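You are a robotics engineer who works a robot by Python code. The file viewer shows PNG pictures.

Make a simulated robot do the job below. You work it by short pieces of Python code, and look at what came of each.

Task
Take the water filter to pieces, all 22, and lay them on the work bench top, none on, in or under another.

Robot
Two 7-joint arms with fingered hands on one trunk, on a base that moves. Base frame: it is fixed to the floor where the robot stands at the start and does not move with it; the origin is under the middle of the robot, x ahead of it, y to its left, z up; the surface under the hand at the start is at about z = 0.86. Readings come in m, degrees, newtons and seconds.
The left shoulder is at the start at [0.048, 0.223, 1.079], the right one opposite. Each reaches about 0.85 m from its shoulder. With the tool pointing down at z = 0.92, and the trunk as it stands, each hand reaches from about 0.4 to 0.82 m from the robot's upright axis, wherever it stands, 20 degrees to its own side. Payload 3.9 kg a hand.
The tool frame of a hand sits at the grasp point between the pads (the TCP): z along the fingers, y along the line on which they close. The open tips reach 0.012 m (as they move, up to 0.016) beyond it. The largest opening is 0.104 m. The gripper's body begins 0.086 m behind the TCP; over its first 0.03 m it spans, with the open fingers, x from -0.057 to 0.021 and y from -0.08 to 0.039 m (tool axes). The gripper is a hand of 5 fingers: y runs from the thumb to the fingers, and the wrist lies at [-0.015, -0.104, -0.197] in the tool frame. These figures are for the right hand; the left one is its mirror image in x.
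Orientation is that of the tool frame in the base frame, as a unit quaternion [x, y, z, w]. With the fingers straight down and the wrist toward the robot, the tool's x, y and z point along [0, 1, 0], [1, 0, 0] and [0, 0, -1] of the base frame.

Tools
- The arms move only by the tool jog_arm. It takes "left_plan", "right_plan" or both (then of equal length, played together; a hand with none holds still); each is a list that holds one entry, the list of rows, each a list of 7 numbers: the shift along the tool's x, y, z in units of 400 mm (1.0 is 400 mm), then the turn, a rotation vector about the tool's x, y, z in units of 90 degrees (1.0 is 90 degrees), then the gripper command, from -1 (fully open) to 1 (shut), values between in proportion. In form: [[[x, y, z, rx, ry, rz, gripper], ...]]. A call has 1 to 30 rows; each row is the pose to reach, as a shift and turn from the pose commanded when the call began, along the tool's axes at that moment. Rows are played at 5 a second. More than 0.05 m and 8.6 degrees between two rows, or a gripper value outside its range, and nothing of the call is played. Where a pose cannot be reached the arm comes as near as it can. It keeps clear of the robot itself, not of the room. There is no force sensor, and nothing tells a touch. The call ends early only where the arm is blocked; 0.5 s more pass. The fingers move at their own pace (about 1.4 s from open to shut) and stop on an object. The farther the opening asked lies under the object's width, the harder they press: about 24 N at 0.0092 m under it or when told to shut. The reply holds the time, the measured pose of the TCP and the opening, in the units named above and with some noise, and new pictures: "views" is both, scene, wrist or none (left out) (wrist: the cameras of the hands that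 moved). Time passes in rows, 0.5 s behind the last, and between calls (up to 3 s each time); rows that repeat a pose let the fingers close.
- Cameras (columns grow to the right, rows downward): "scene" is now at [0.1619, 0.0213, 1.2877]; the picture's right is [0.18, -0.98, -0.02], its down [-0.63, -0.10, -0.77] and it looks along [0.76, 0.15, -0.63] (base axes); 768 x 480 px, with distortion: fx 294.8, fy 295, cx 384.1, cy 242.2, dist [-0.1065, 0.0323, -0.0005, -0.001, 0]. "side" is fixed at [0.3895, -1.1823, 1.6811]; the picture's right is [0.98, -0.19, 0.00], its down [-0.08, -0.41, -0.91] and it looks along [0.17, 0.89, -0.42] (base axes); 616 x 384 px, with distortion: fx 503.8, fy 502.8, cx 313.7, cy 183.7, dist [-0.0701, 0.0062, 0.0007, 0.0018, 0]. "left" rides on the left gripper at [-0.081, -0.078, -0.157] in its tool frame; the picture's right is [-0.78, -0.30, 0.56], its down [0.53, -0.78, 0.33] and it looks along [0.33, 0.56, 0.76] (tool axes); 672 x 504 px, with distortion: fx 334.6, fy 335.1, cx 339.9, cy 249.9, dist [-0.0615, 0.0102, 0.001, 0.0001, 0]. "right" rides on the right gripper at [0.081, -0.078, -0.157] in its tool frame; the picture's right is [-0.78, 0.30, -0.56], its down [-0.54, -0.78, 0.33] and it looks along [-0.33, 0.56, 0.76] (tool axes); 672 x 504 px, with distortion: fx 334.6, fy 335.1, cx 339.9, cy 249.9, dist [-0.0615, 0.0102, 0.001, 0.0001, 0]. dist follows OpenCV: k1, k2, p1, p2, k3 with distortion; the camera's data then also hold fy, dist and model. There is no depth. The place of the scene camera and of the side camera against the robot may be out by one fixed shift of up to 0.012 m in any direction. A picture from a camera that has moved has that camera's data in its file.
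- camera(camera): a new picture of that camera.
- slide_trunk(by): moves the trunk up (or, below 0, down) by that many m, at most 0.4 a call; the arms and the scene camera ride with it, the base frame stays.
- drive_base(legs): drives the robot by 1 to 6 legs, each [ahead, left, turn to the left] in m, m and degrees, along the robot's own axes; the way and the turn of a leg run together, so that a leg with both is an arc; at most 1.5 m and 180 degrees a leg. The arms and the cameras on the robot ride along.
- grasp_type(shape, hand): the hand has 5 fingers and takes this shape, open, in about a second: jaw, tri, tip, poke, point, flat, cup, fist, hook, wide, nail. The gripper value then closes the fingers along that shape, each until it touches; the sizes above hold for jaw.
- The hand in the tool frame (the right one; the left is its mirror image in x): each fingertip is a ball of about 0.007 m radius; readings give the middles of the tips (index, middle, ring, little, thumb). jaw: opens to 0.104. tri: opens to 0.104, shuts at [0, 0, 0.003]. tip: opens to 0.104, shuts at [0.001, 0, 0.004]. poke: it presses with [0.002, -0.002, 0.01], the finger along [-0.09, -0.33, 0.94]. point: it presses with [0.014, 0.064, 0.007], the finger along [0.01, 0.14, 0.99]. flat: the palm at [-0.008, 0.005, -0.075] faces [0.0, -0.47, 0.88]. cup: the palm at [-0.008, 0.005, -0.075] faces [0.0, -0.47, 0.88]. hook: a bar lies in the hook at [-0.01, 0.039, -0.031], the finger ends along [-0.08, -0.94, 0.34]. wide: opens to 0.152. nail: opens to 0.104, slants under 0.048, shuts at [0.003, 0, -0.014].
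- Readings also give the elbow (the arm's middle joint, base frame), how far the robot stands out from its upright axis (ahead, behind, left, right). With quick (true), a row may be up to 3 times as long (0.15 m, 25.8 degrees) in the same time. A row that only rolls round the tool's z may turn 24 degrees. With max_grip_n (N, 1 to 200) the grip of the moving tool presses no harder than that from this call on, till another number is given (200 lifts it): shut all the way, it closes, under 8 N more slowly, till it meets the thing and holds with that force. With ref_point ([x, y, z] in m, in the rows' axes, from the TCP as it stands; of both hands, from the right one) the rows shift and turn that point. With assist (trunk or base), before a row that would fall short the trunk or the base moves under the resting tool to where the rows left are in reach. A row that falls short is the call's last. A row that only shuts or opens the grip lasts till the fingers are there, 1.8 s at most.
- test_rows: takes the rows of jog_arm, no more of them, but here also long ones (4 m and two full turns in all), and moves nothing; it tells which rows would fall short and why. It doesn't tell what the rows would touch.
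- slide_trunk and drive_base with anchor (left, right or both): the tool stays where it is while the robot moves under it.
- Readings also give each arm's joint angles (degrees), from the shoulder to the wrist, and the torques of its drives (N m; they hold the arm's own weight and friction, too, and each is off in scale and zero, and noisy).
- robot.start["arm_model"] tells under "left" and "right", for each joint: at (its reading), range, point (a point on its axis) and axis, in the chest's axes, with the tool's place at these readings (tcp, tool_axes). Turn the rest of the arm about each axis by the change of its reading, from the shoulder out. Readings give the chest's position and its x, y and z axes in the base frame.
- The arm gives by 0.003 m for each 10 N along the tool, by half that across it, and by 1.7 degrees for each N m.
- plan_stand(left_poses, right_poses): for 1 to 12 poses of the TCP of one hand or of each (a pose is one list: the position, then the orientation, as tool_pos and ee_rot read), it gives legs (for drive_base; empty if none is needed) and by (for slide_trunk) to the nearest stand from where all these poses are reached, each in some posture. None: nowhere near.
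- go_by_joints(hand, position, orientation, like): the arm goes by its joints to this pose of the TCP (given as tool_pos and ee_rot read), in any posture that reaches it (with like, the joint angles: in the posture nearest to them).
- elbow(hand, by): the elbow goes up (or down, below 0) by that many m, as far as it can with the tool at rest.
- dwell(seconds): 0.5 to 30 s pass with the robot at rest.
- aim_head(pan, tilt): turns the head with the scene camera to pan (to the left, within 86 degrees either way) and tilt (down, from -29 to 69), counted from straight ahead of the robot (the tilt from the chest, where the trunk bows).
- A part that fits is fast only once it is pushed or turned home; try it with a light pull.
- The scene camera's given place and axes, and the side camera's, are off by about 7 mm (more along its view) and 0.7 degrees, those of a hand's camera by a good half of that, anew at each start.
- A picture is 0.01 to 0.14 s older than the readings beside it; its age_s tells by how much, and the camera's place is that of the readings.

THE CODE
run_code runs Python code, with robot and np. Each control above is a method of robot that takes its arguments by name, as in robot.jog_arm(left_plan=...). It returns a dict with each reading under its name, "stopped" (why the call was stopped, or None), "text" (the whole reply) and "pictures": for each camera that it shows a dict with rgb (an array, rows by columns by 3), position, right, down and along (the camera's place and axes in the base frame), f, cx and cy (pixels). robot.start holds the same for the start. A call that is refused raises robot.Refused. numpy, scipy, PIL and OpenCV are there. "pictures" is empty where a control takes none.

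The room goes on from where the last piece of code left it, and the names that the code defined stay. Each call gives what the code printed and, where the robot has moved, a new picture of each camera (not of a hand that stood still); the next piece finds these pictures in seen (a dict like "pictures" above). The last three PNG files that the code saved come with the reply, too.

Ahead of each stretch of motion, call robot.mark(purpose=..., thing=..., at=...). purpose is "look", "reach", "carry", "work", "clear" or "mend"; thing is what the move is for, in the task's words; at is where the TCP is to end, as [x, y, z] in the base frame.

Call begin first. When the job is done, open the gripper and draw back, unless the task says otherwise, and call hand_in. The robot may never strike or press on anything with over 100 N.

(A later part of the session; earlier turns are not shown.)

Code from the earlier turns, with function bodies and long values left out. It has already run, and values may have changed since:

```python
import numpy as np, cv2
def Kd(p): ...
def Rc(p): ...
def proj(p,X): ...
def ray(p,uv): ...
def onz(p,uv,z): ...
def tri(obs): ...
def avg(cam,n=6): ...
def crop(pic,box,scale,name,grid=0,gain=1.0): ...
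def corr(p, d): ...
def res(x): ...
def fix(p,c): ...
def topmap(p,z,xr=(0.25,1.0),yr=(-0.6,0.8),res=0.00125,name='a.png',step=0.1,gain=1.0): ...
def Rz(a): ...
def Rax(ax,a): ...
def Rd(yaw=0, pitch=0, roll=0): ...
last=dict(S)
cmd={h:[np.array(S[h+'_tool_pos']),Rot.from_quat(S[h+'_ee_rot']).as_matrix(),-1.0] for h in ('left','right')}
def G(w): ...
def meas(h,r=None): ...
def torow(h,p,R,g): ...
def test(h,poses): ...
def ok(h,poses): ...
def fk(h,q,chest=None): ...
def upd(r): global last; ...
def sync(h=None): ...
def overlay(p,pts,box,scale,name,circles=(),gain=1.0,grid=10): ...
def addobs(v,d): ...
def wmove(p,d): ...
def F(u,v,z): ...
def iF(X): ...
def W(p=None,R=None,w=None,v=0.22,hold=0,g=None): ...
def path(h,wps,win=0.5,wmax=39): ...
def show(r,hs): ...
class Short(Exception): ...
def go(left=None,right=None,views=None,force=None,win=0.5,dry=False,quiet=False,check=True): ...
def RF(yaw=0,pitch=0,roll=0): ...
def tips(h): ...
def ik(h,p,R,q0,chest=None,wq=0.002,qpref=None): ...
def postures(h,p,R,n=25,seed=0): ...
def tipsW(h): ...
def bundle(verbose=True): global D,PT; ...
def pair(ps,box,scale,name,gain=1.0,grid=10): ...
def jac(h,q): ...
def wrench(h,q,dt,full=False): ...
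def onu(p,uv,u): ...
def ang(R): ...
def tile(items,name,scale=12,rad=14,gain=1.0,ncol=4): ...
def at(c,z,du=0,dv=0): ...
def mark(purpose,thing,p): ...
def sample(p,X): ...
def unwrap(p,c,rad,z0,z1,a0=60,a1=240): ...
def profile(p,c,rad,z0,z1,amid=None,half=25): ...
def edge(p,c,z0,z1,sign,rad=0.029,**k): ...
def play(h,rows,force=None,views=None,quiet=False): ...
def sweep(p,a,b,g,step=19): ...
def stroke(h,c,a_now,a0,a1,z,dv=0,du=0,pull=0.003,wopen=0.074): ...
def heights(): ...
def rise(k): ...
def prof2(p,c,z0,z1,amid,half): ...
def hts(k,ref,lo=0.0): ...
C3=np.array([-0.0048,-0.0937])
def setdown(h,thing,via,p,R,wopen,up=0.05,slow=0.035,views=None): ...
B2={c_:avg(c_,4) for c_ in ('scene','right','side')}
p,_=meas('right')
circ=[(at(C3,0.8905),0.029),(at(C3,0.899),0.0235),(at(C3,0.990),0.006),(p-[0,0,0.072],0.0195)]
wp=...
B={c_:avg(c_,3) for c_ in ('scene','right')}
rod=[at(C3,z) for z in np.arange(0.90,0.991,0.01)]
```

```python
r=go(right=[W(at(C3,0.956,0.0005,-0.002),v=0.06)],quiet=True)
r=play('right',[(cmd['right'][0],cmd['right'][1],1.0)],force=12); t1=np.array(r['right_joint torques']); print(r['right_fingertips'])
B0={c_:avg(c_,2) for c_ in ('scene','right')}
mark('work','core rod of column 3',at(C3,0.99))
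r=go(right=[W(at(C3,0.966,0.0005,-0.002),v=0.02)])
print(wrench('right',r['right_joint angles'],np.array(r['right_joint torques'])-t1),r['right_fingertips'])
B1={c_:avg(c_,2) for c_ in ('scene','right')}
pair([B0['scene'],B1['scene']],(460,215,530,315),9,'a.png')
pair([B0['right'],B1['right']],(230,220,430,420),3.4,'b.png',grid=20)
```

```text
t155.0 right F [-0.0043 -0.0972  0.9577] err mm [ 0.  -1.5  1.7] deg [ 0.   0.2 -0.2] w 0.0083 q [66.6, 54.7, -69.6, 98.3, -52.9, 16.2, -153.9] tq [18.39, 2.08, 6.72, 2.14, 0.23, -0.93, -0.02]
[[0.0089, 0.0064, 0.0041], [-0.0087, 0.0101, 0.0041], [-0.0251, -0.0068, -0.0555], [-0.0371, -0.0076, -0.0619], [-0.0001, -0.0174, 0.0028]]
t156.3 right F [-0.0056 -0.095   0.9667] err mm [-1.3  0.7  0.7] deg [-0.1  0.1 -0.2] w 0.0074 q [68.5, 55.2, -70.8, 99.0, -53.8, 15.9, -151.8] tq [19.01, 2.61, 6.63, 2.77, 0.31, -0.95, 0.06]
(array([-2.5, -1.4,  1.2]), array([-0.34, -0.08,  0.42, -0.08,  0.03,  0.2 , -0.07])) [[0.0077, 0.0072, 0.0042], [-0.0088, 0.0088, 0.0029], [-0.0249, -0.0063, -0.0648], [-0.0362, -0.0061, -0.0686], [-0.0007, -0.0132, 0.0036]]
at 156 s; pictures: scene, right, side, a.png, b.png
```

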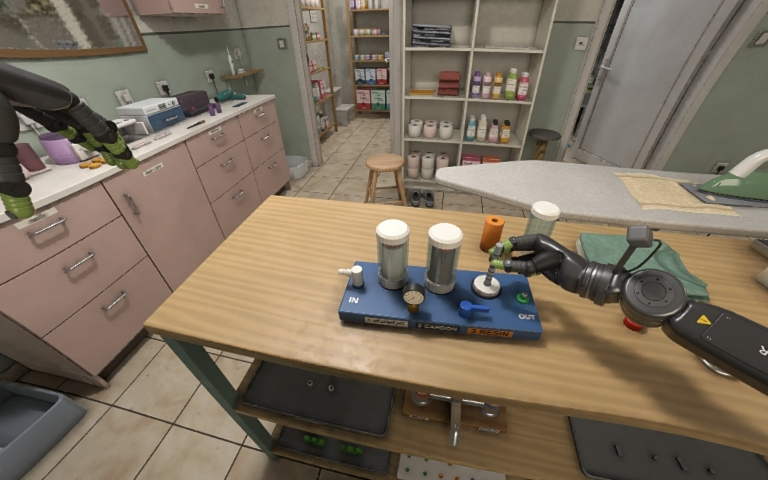

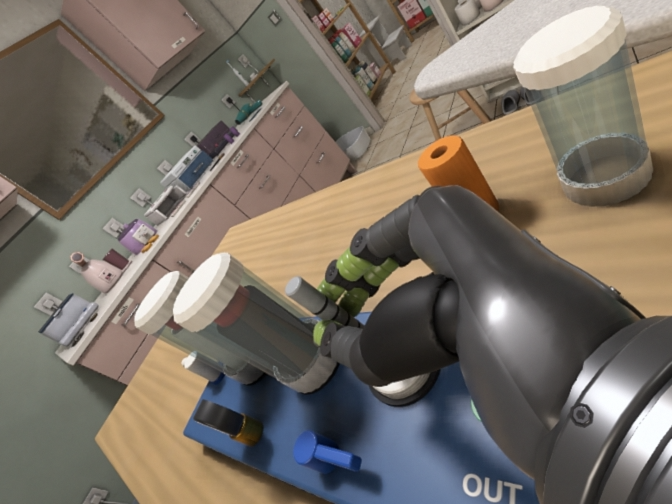

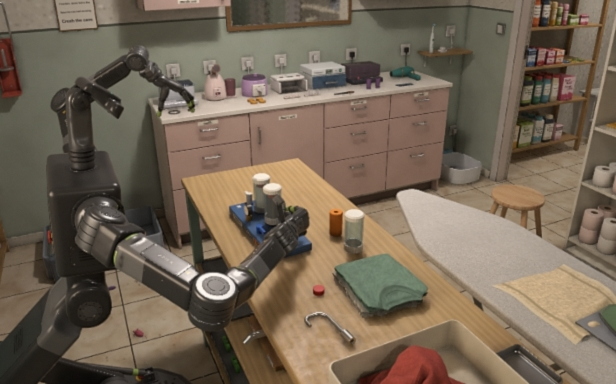

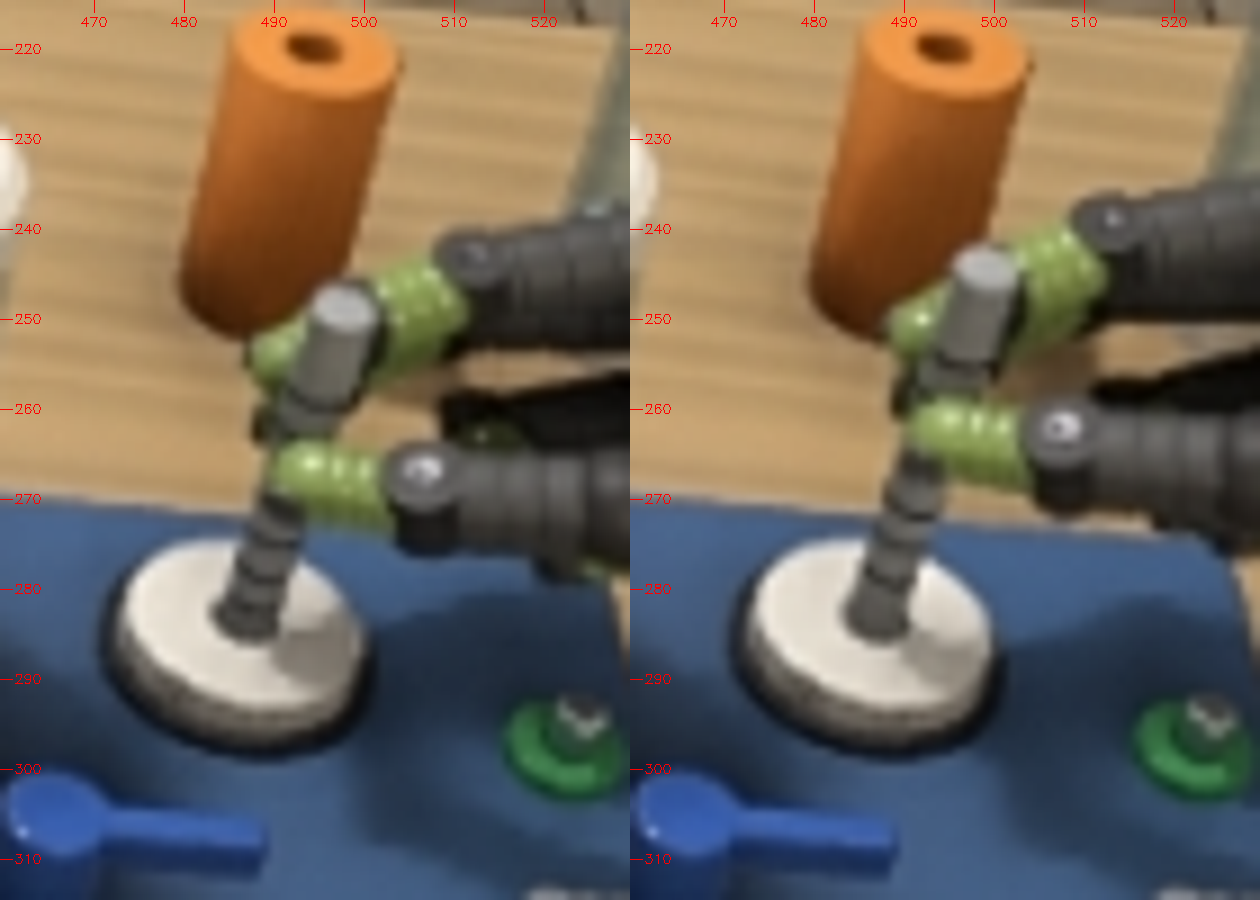

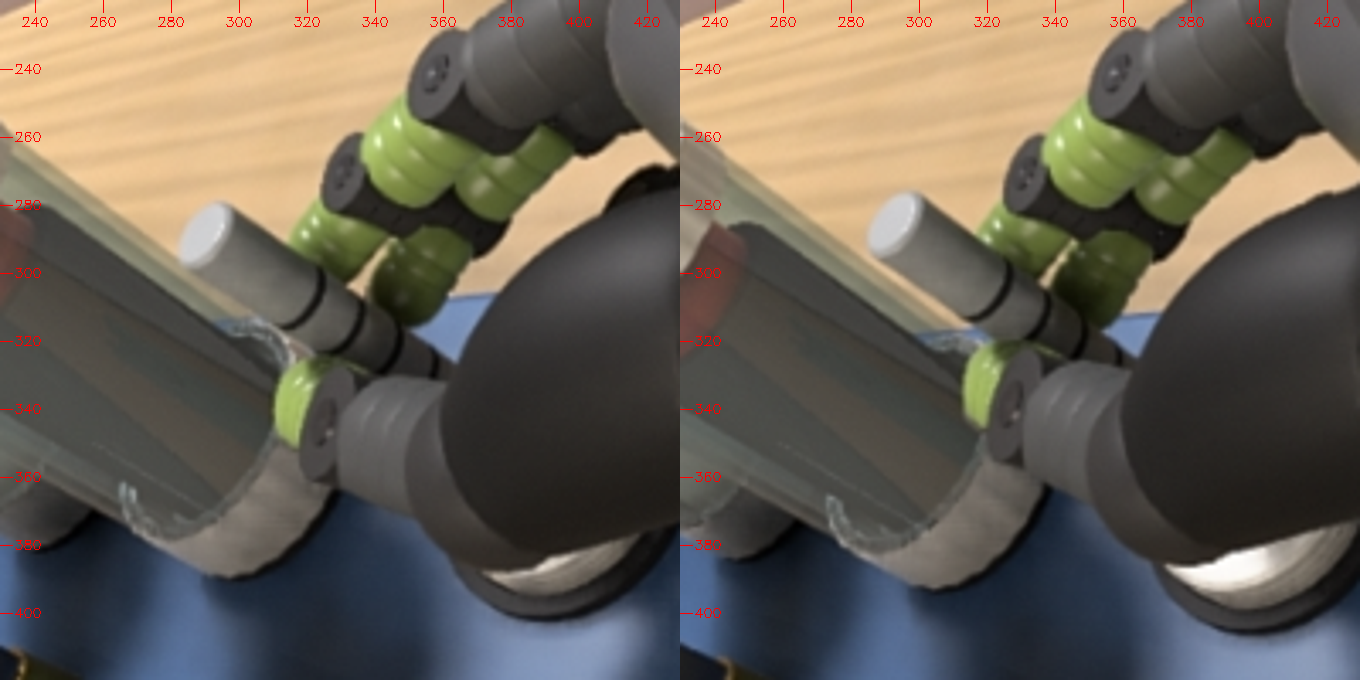

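```python
mark('carry','core rod of column 3',F(-0.05,-0.26,0.871))
r=go(right=[W(at(C3,1.0,0.0005,-0.002),v=0.06),W(F(-0.02,-0.15,1.01),RF(0,0,60)),W(F(-0.05,-0.26,0.94),RF(0,0,0)),W(F(-0.05,-0.26,0.895),RF(0,0,-14))])
B={c_:avg(c_,3) for c_ in ('scene','right','side')}
crop(B['scene'],(540,280,640,360),10,'a.png',5)
crop(B['side'],(270,240,340,310),12,'b.png',5)
crop(B['right'],(230,220,430,420),4,'c.png',10)
print(tips('right')[[0,1,4]])
```

```text
t160.1 right F [-0.0507 -0.2592  0.8947] err mm [-0.7  0.8 -0.3] deg [ 0.1  0.1 -0. ] w 0.007 q [108.4, 54.8, -105.3, 114.9, -125.2, 74.5, -119.2] tq [18.07, -1.33, 6.41, -0.27, -0.69, -0.16, 0.06]
[[-0.0435 -0.2528  0.8888]
 [-0.0419 -0.2685  0.894 ]
 [-0.0644 -0.2599  0.8918]]
at 160 s; pictures: scene, right, side, a.png, b.png, c.png
```

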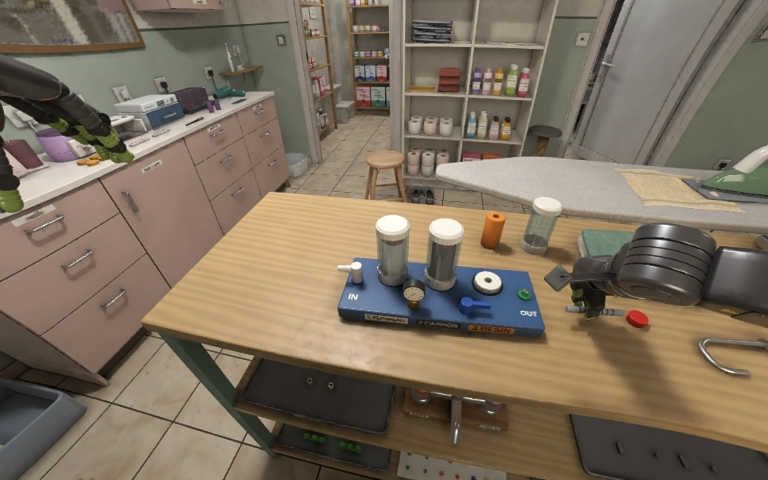

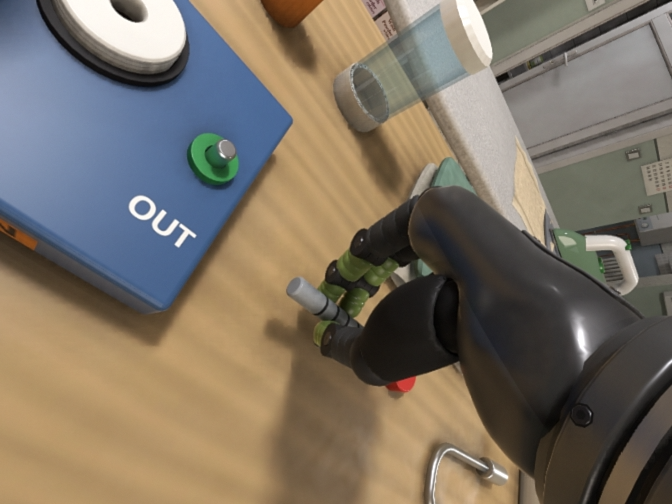

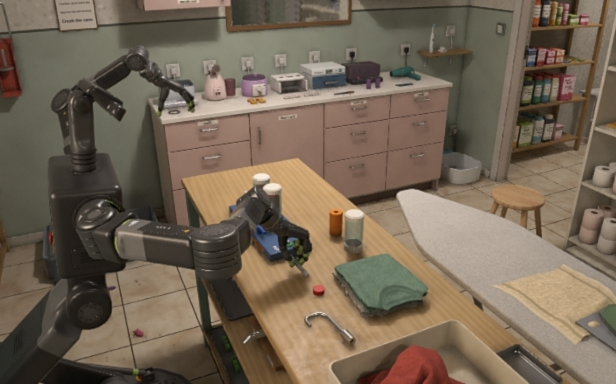

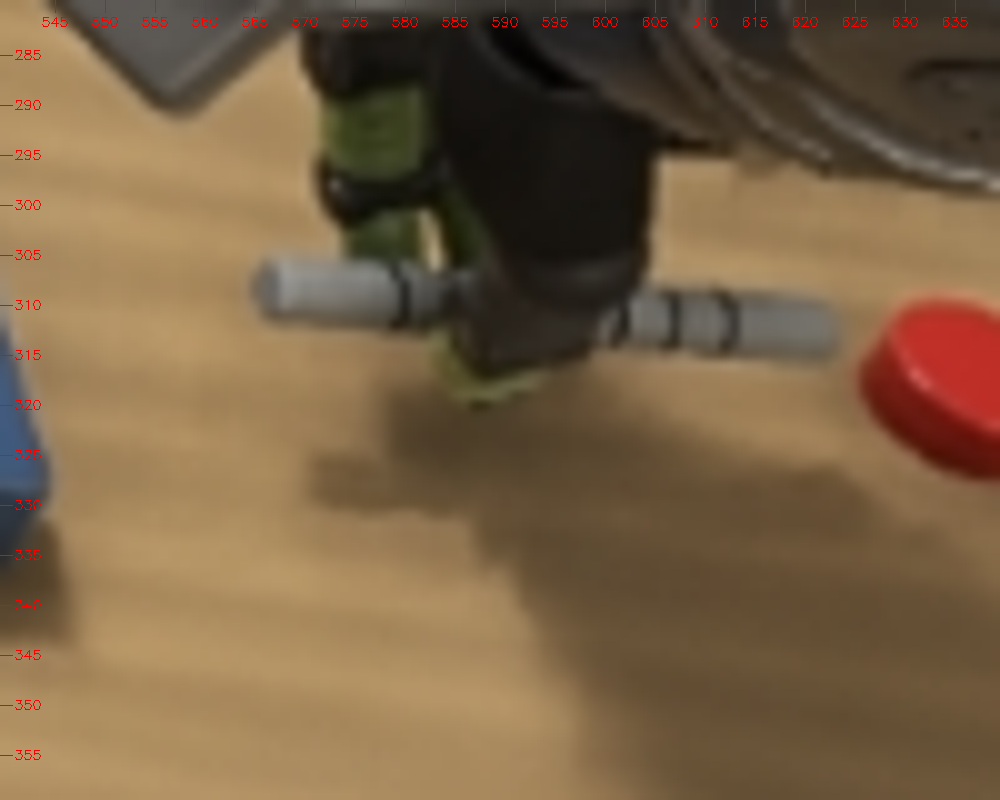

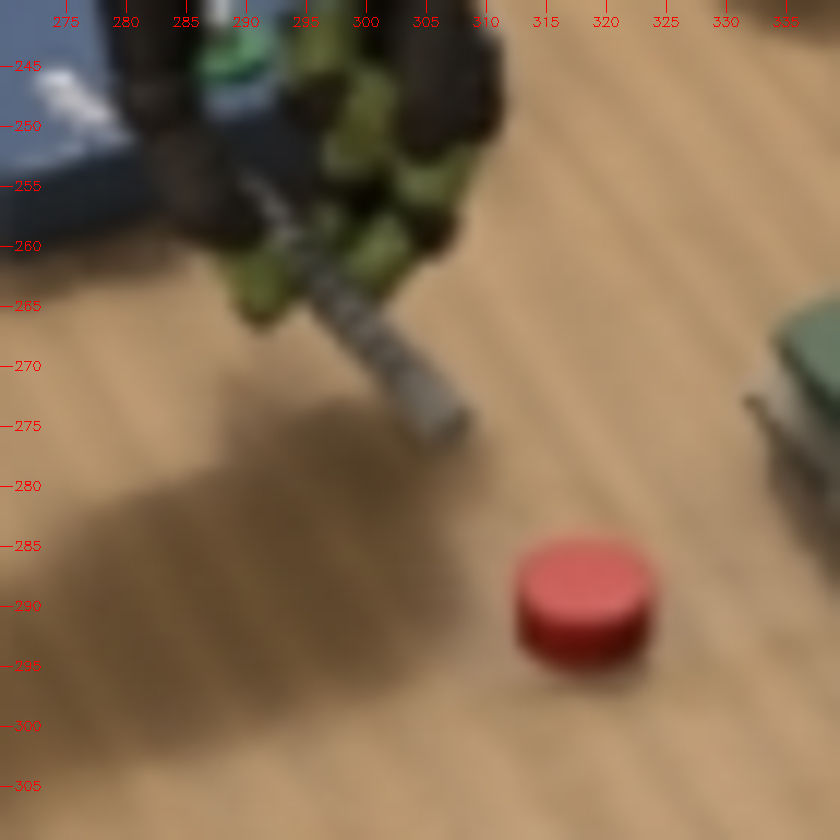

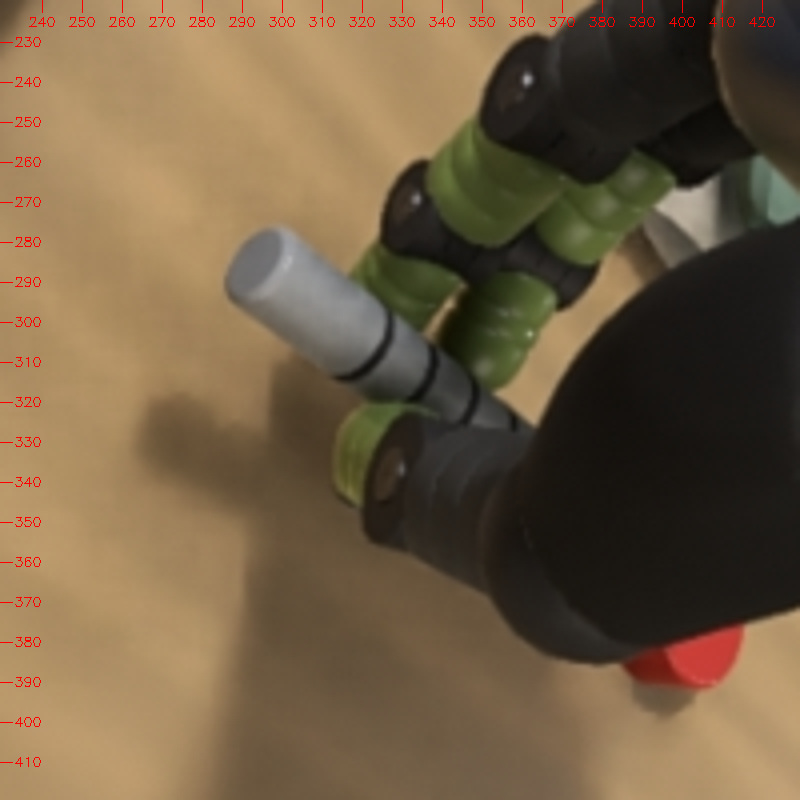

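```python
sc,rc,sd=[fix(B[k],k) for k in ('scene','right','side')]
Xa,e=tri([(sc,(566.7,308.7)),(rc,(293.5,286))]); print(iF(Xa).round(4),e)
Xb,e=tri([(sc,(621.8,313)),(sd,(306.5,275.3))]); print(iF(Xb).round(4),e)
p=fix(B['right'],'right')
crop(B['right'],(20,0,260,200),5,'a.png',10,1.4)
```

```text
[-0.053  -0.2293  0.8913] [array([ 0.4, -0.1]), array([-1.1, -0.6])]
[-0.0551 -0.3254  0.8916] [array([0. , 0.2]), array([ 0.1, -0.1])]
at 160 s; pictures: a.png
```

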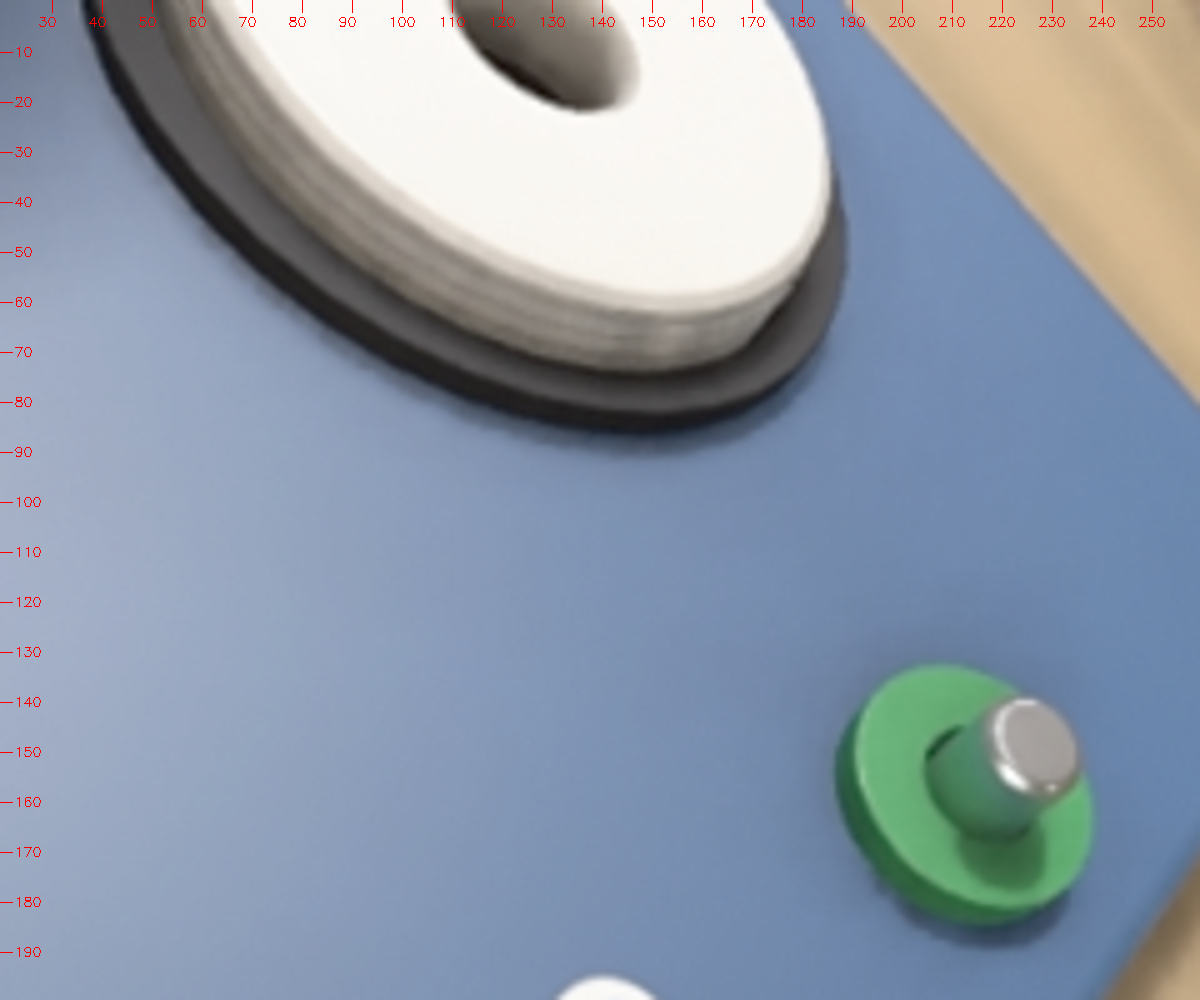

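```python
r=go(right=[W(F(-0.05,-0.26,0.8705),RF(0,0,-10),v=0.04)])
print(tips('right')[[0,1,4]])
mark('clear','core rod of column 3',F(-0.05,-0.255,0.92))
r=go(right=[W(w=0.018,hold=0.4),W(w=0.03,hold=0.3),W(F(-0.05,-0.255,0.915),v=0.12)],views='both')
crop(r['pictures']['scene'],(530,280,660,360),8,'a.png',10)
```

```text
t161.6 right F [-0.0502 -0.26    0.8719] err mm [-0.2 -0.   1.4] deg [ 0.3 -0.3 -0.2] w 0.007 q [105.1, 57.1, -105.3, 114.7, -127.0, 69.0, -117.8] tq [15.17, -0.81, 4.96, 0.42, -0.53, 0.09, 0.06]
[[-0.043  -0.2532  0.8665]
 [-0.0419 -0.2698  0.87  ]
 [-0.0639 -0.2604  0.8688]]
t164.6 right F [-0.0512 -0.2551  0.9158] err mm [-1.2 -0.1  0.8] deg [ 0.3 -0.  -0.1] w 0.0312 q [109.3, 56.7, -102.3, 115.1, -121.2, 73.3, -120.6] tq [17.94, -1.3, 6.07, 0.1, -0.71, -0.28, 0.06]
at 165 s; pictures: scene, right, side, a.png
```

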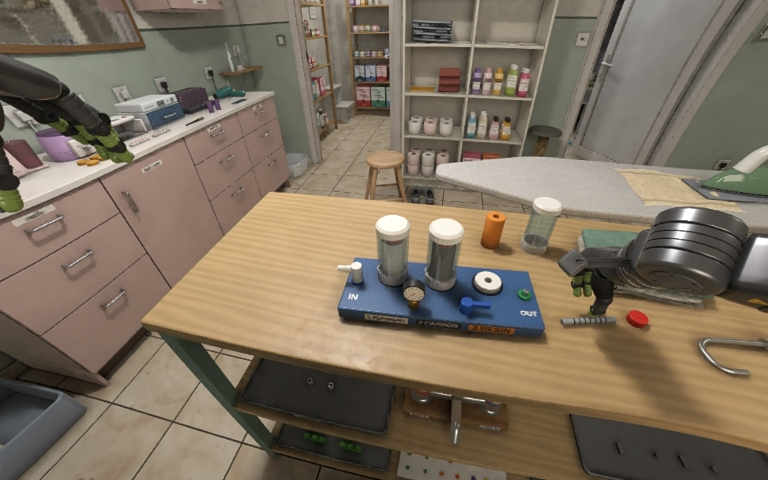

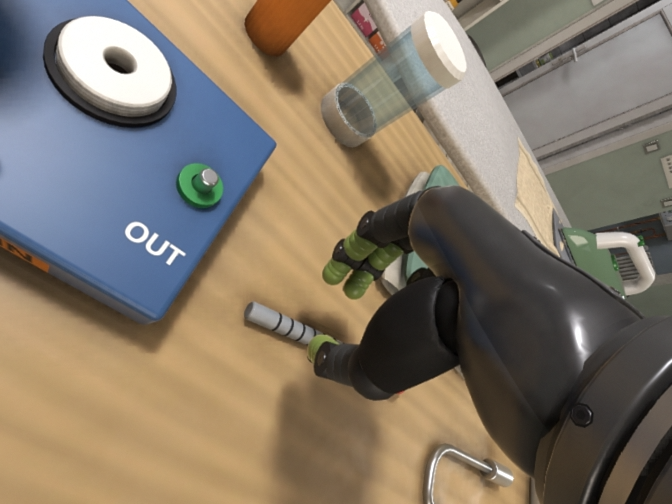

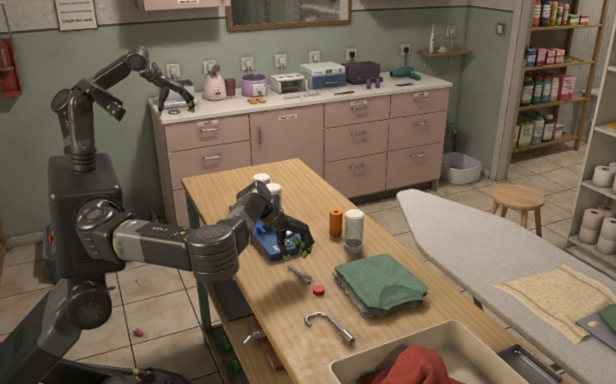

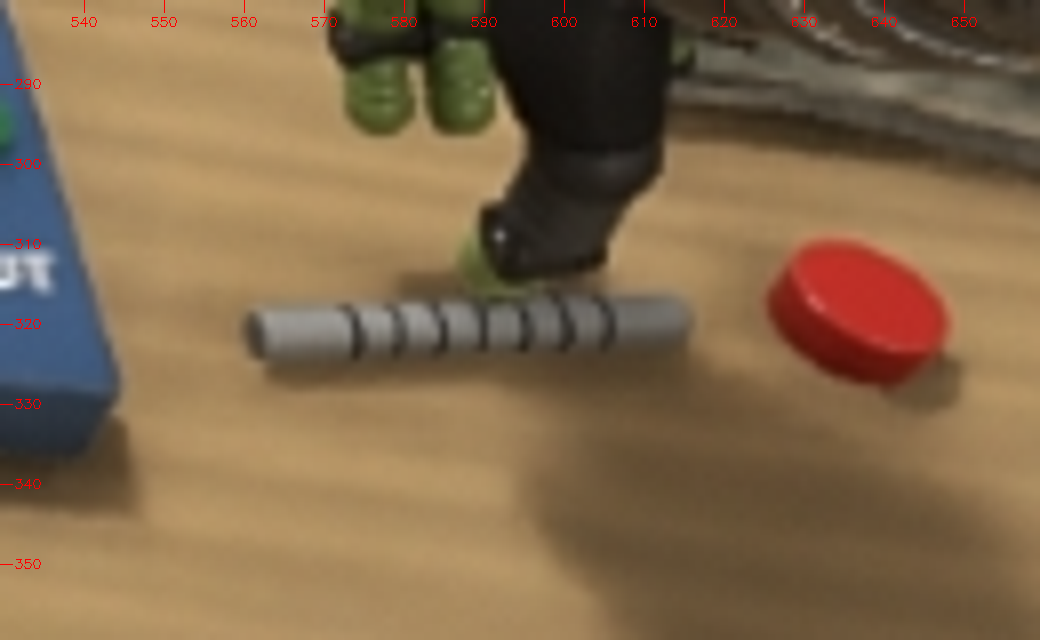

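```python
ZT=0.8595
B={c_:avg(c_,3) for c_ in ('scene','right')}
GW=np.array([-0.0268,-0.158])
overlay(fix(B['right'],'right'),[],(30,0,260,230),5,'a.png',[(at(GW,0.892),0.011),(at(GW,0.902),0.004),(at(C3,0.8915),0.029),(at(C3,0.901),0.0235)])
mark('reach','green washer of the outlet',at(GW,0.895))
r=upd(robot.grasp_type(shape='nail',hand='right')); cmd['right'][2]=-1.0; print(r['right_fingertips'],r['right_width'])
r=go(right=[W(F(-0.04,-0.21,0.95),RF(0,0,-4),w=0.034),W(at(GW,0.935),RF(0)),W(at(GW,0.915),v=0.08)])
print(r['right_fingertips'],tips('right')[[0,4]])
B={c_:avg(c_,3) for c_ in ('scene','right','side')}
overlay(fix(B['right'],'right'),tipsW('right')[[0,4]],(250,220,420,390),6,'b.png',[(at(GW,0.892),0.011),(at(GW,0.902),0.004)])
overlay(fix(B['side'],'side'),tipsW('right')[[0,4]],(265,205,315,260),18,'c.png',[])
```

```text
[[0.0001, 0.0571, 0.0018], [-0.0083, -0.0036, -0.0422], [-0.0246, -0.007, -0.0549], [-0.0357, -0.0079, -0.062], [-0.0002, -0.0593, 0.0014]] 0.0917
t167.6 right F [-0.0268 -0.1578  0.9168] err mm [0.  0.2 1.8] deg [-0.1  0.1 -0.1] w 0.0342 q [105.8, 44.8, -99.0, 109.1, -118.8, 69.9, -110.6] tq [19.69, -0.83, 6.26, 0.1, -0.83, -0.44, 0.13]
[[0.0017, 0.0238, -0.0139], [-0.009, -0.0046, -0.048], [-0.0246, -0.007, -0.0549], [-0.0368, -0.0085, -0.0621], [0.001, -0.0259, -0.0147]] [[-0.003  -0.1561  0.9307]
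 [-0.0527 -0.1567  0.9315]]
at 168 s; pictures: scene, right, side, a.png, b.png, c.png
```

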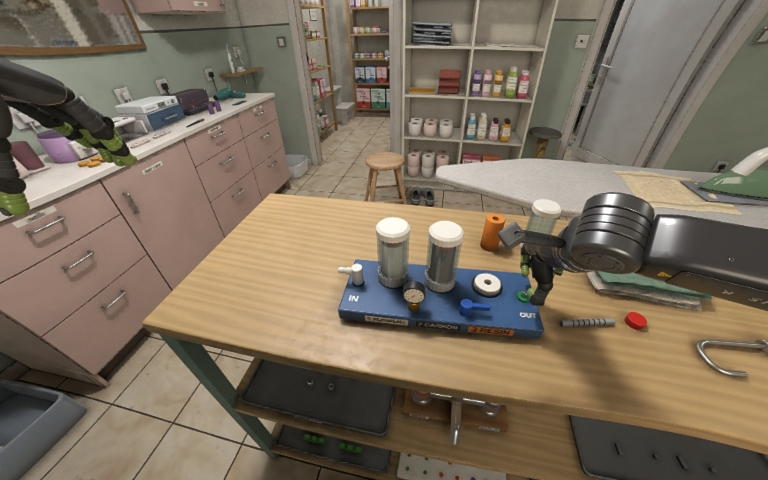

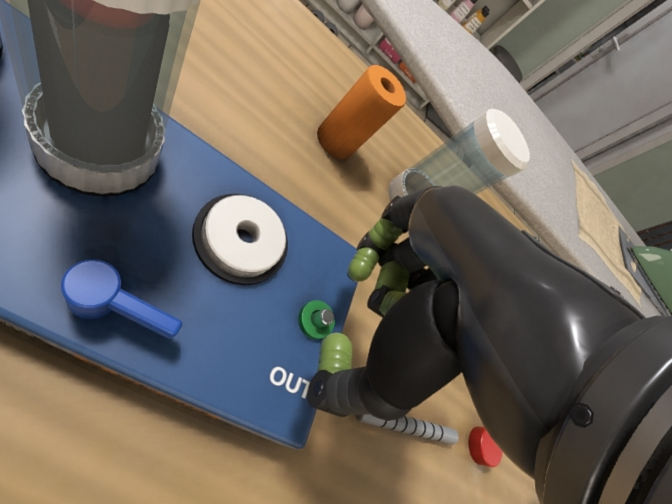

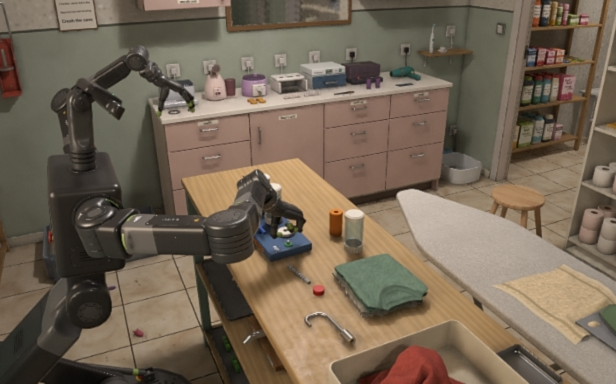

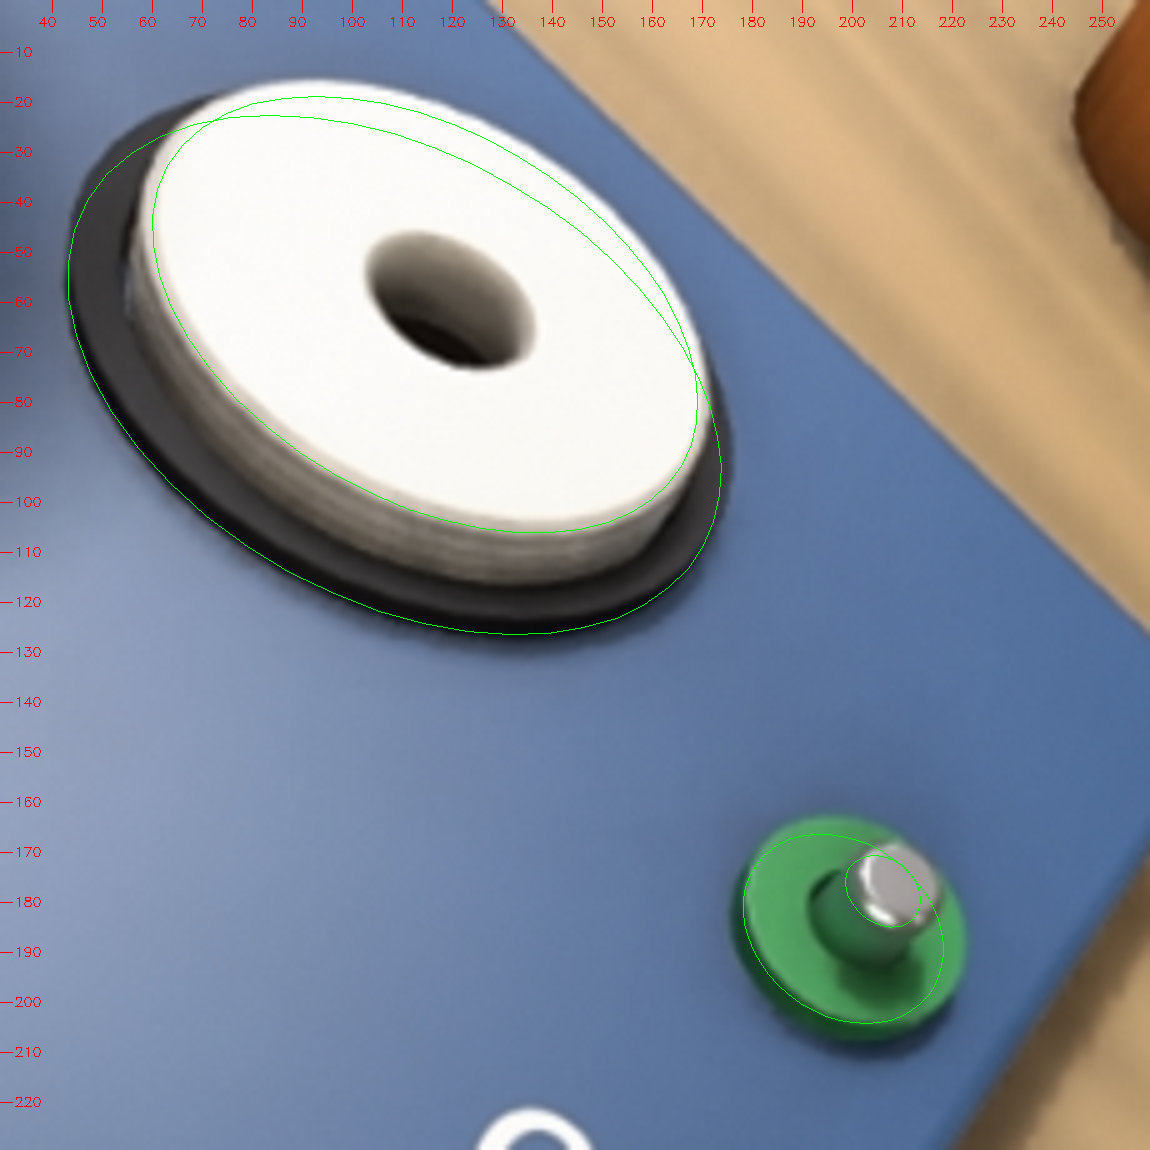

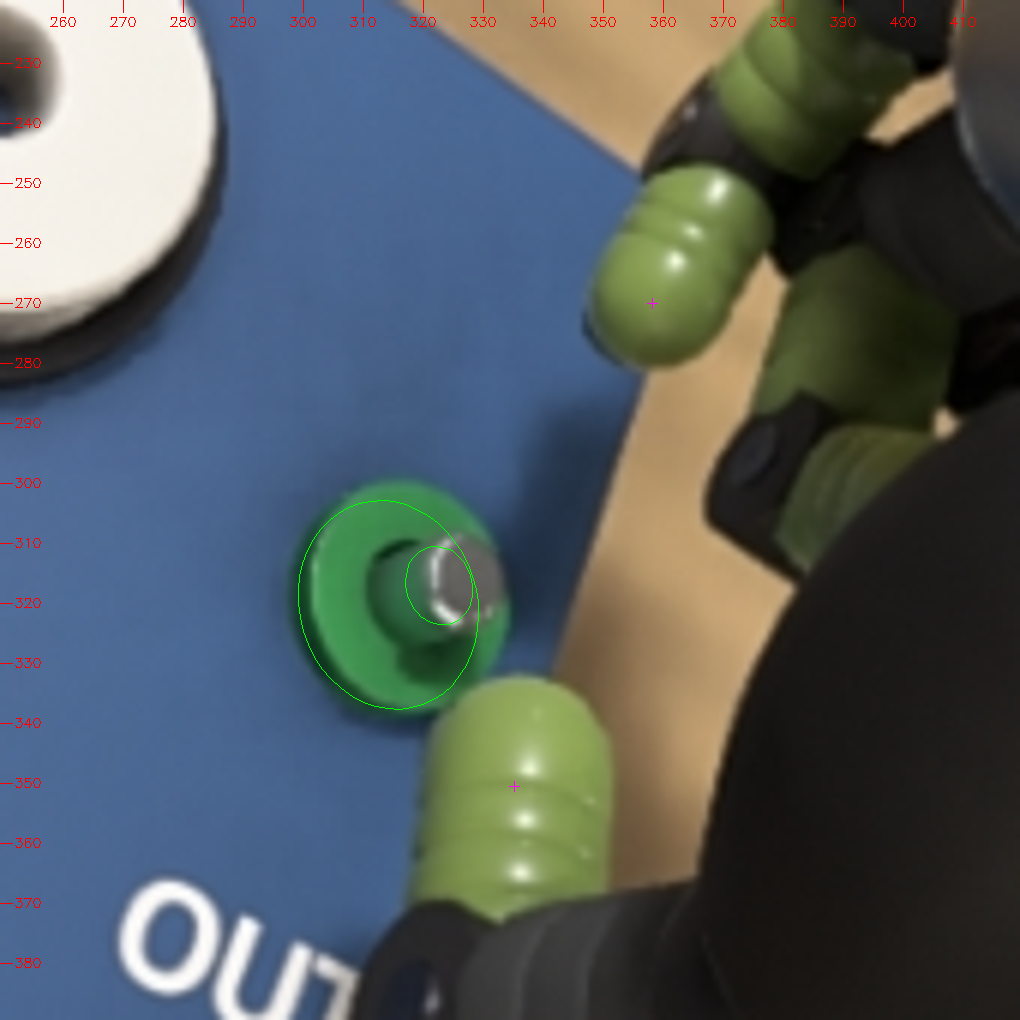

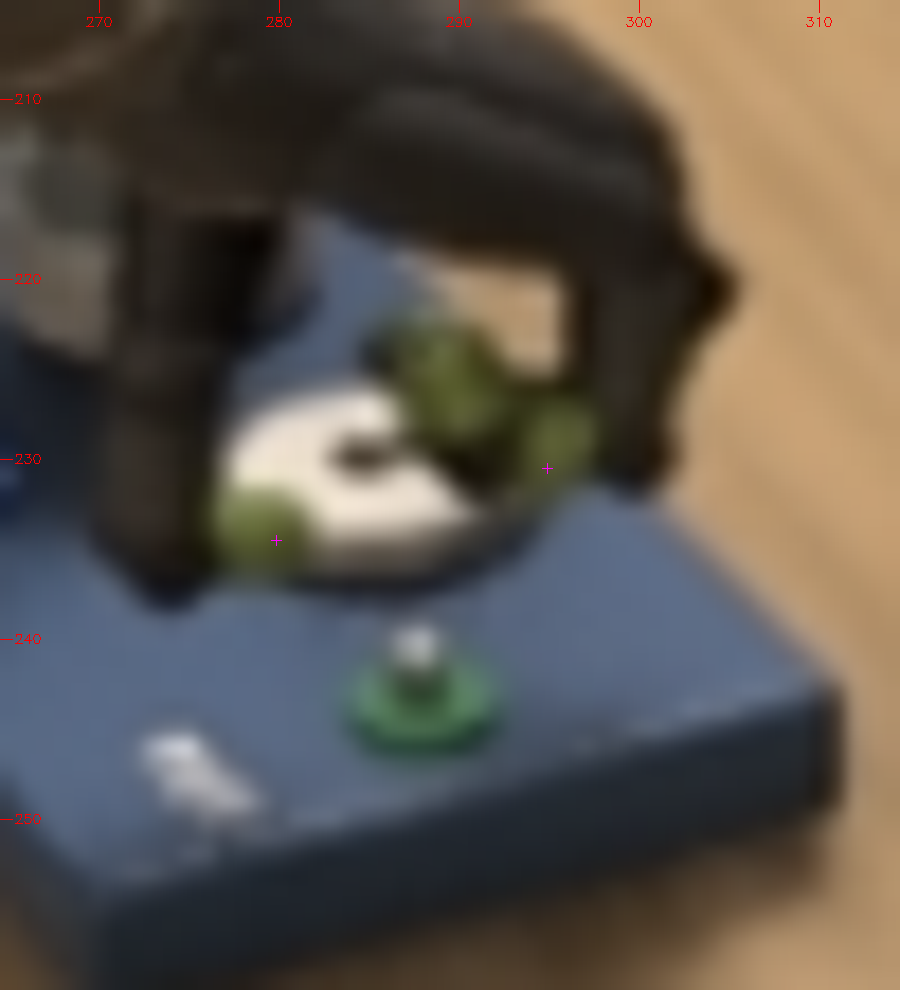

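```python
# the picture taken before the hand moved is kept in the file only, so use the present view with the fixed cameras
rc,sc,sd=[fix(B[k],k) for k in ('right','scene','side')]
tile([(B['scene'],(523,295)),(B['scene'],(487,284)),(B['right'],(246,232)),(B['right'],(304,444)),(B['scene'],(540,330)),(B['right'],(358,250)),(B['right'],(92,284)),(B['scene'],(466,304))],'a.png',scale=11,rad=15,gain=1.2)
X,e=tri([(rc,(327,316)),(sd,(287.8,240.5))]); print('spigot',iF(X).round(4),e)
X,e=tri([(rc,(317.8,318.8)),(sd,(287.9,243.3))]); print('washer',iF(X).round(4),e)
```

```text
spigot [-0.0275 -0.1586  0.9053] [array([-1. ,  1.4]), array([ 0.3, -0.2])]
washer [-0.0274 -0.1581  0.8952] [array([-0.8,  1.1]), array([ 0.2, -0.2])]
at 168 s; pictures: a.png
```

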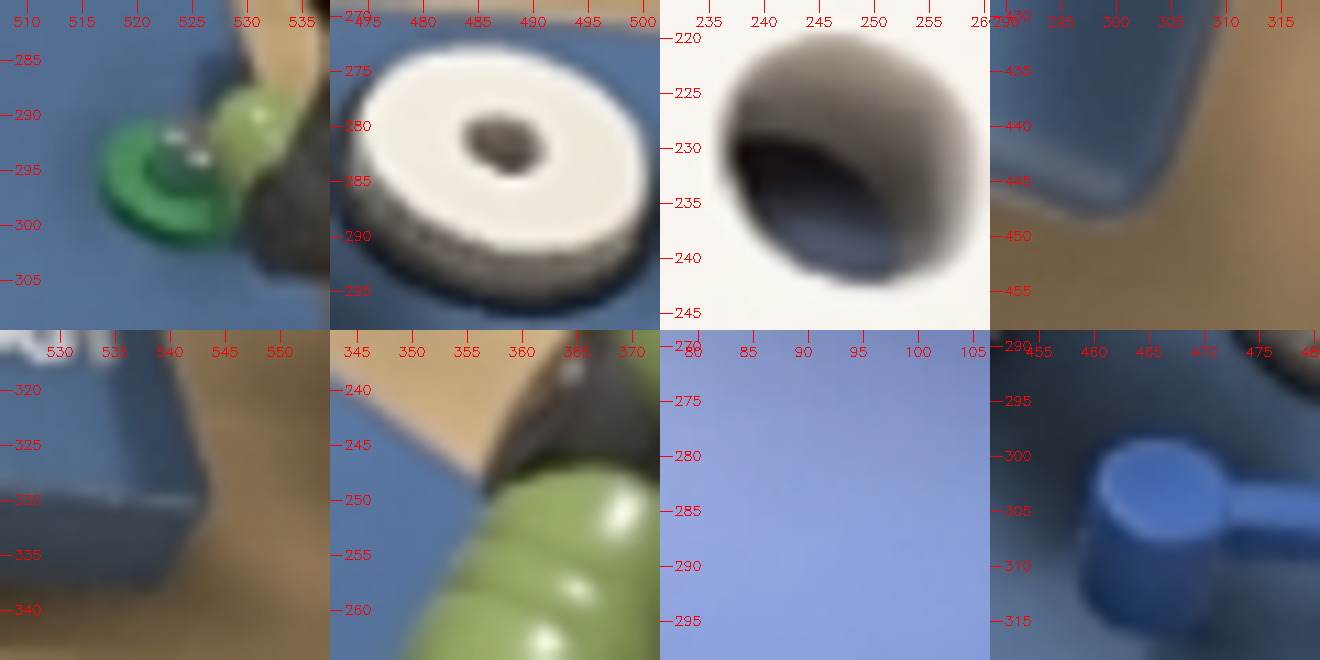

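```python
X,e=tri([(rc,(247.7,231)),(sc,(487.3,281.7))]); print('boss',iF(X).round(4),e)
GW=np.array([-0.0272,-0.1582]); ZB=0.892
t0=np.array(last['right_joint torques'])
r=go(right=[W(at(GW,0.8825,0.001,-0.0015),v=0.04)]); print(r['right_fingertips'],tips('right')[[0,4]],wrench('right',r['right_joint angles'],np.array(r['right_joint torques'])-t0))
B0={c_:avg(c_,2) for c_ in ('scene','right','side')}
crop(B0['right'],(290,230,410,380),6,'a.png',10,1.3)
crop(B0['side'],(265,215,315,260),16,'b.png',5,1.3)
```

```text
boss [-0.0002 -0.0943  0.8967] [array([0.2, 0.3]), array([-0.1, -0.1])]
t169.2 right F [-0.0269 -0.1615  0.8844] err mm [-0.7 -1.8  1.9] deg [-0.1  0.1 -0.1] w 0.0335 q [102.2, 45.1, -100.5, 109.3, -123.2, 67.6, -108.7] tq [20.18, -0.16, 6.42, 0.68, -0.81, -0.42, 0.1]
[[0.0017, 0.0238, -0.0139], [-0.009, -0.0046, -0.048], [-0.0246, -0.007, -0.0549], [-0.0368, -0.0085, -0.0621], [0.0006, -0.0247, -0.0142]] [[-0.0031 -0.1599  0.8983]
 [-0.0516 -0.1609  0.8986]] (array([-2.8, -1.3,  2.2]), array([ 0.01, -0.17,  0.05, -0.15,  0.17,  0.3 , -0.03]))
at 169 s; pictures: scene, right, side, a.png, b.png
```

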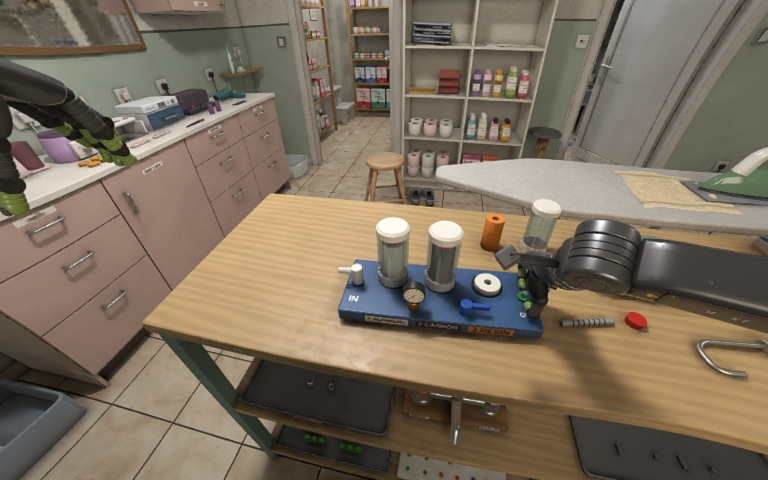

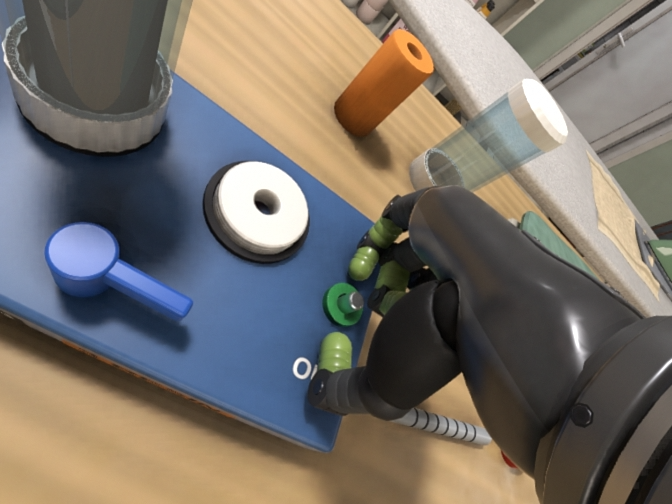

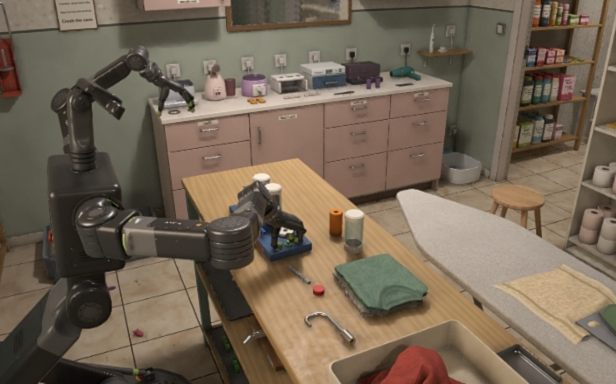

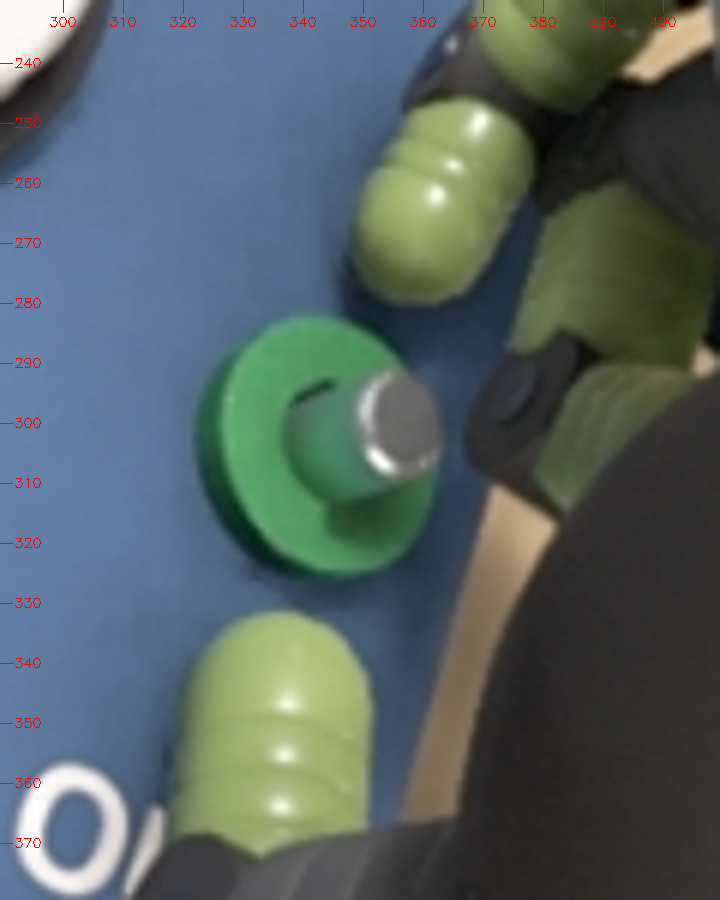

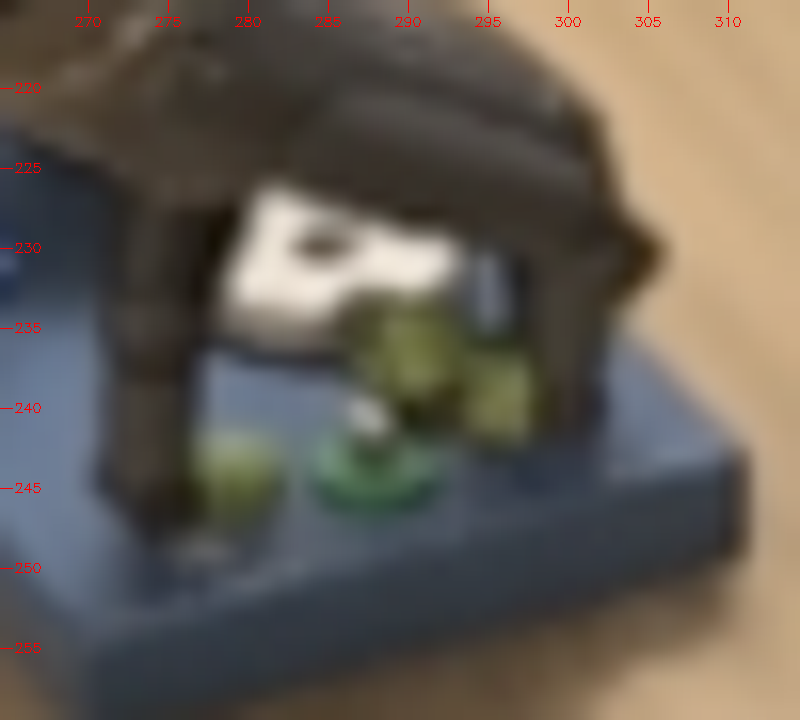

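```python
t0=np.array(last['right_joint torques'])
r=go(right=[W(at(GW,0.880,0.001,-0.0002),v=0.02)],win=0.2); print(r['right_fingertips'],tips('right')[[0,4]],wrench('right',r['right_joint angles'],np.array(r['right_joint torques'])-t0))
```

```text
t169.9 right F [-0.0266 -0.159   0.8828] err mm [-0.4 -0.6  2.8] deg [ 0.1 -0.2 -0.4] w 0.0342 q [102.0, 44.9, -100.5, 109.3, -123.6, 67.5, -108.4] tq [17.82, -1.39, 4.96, 0.61, -0.43, -0.4, 0.04]
[[0.0017, 0.0238, -0.0139], [-0.009, -0.0046, -0.048], [-0.0246, -0.007, -0.0549], [-0.0368, -0.0085, -0.0621], [0.002, -0.0257, -0.0148]] [[-0.0029 -0.1575  0.8968]
 [-0.0524 -0.1568  0.8975]] (array([ 2.3,  2.3, -5.7]), array([-0.02,  0.21, -0.04,  0.13, -0.11, -0.37,  0.12]))
at 170 s; pictures: scene, side
```

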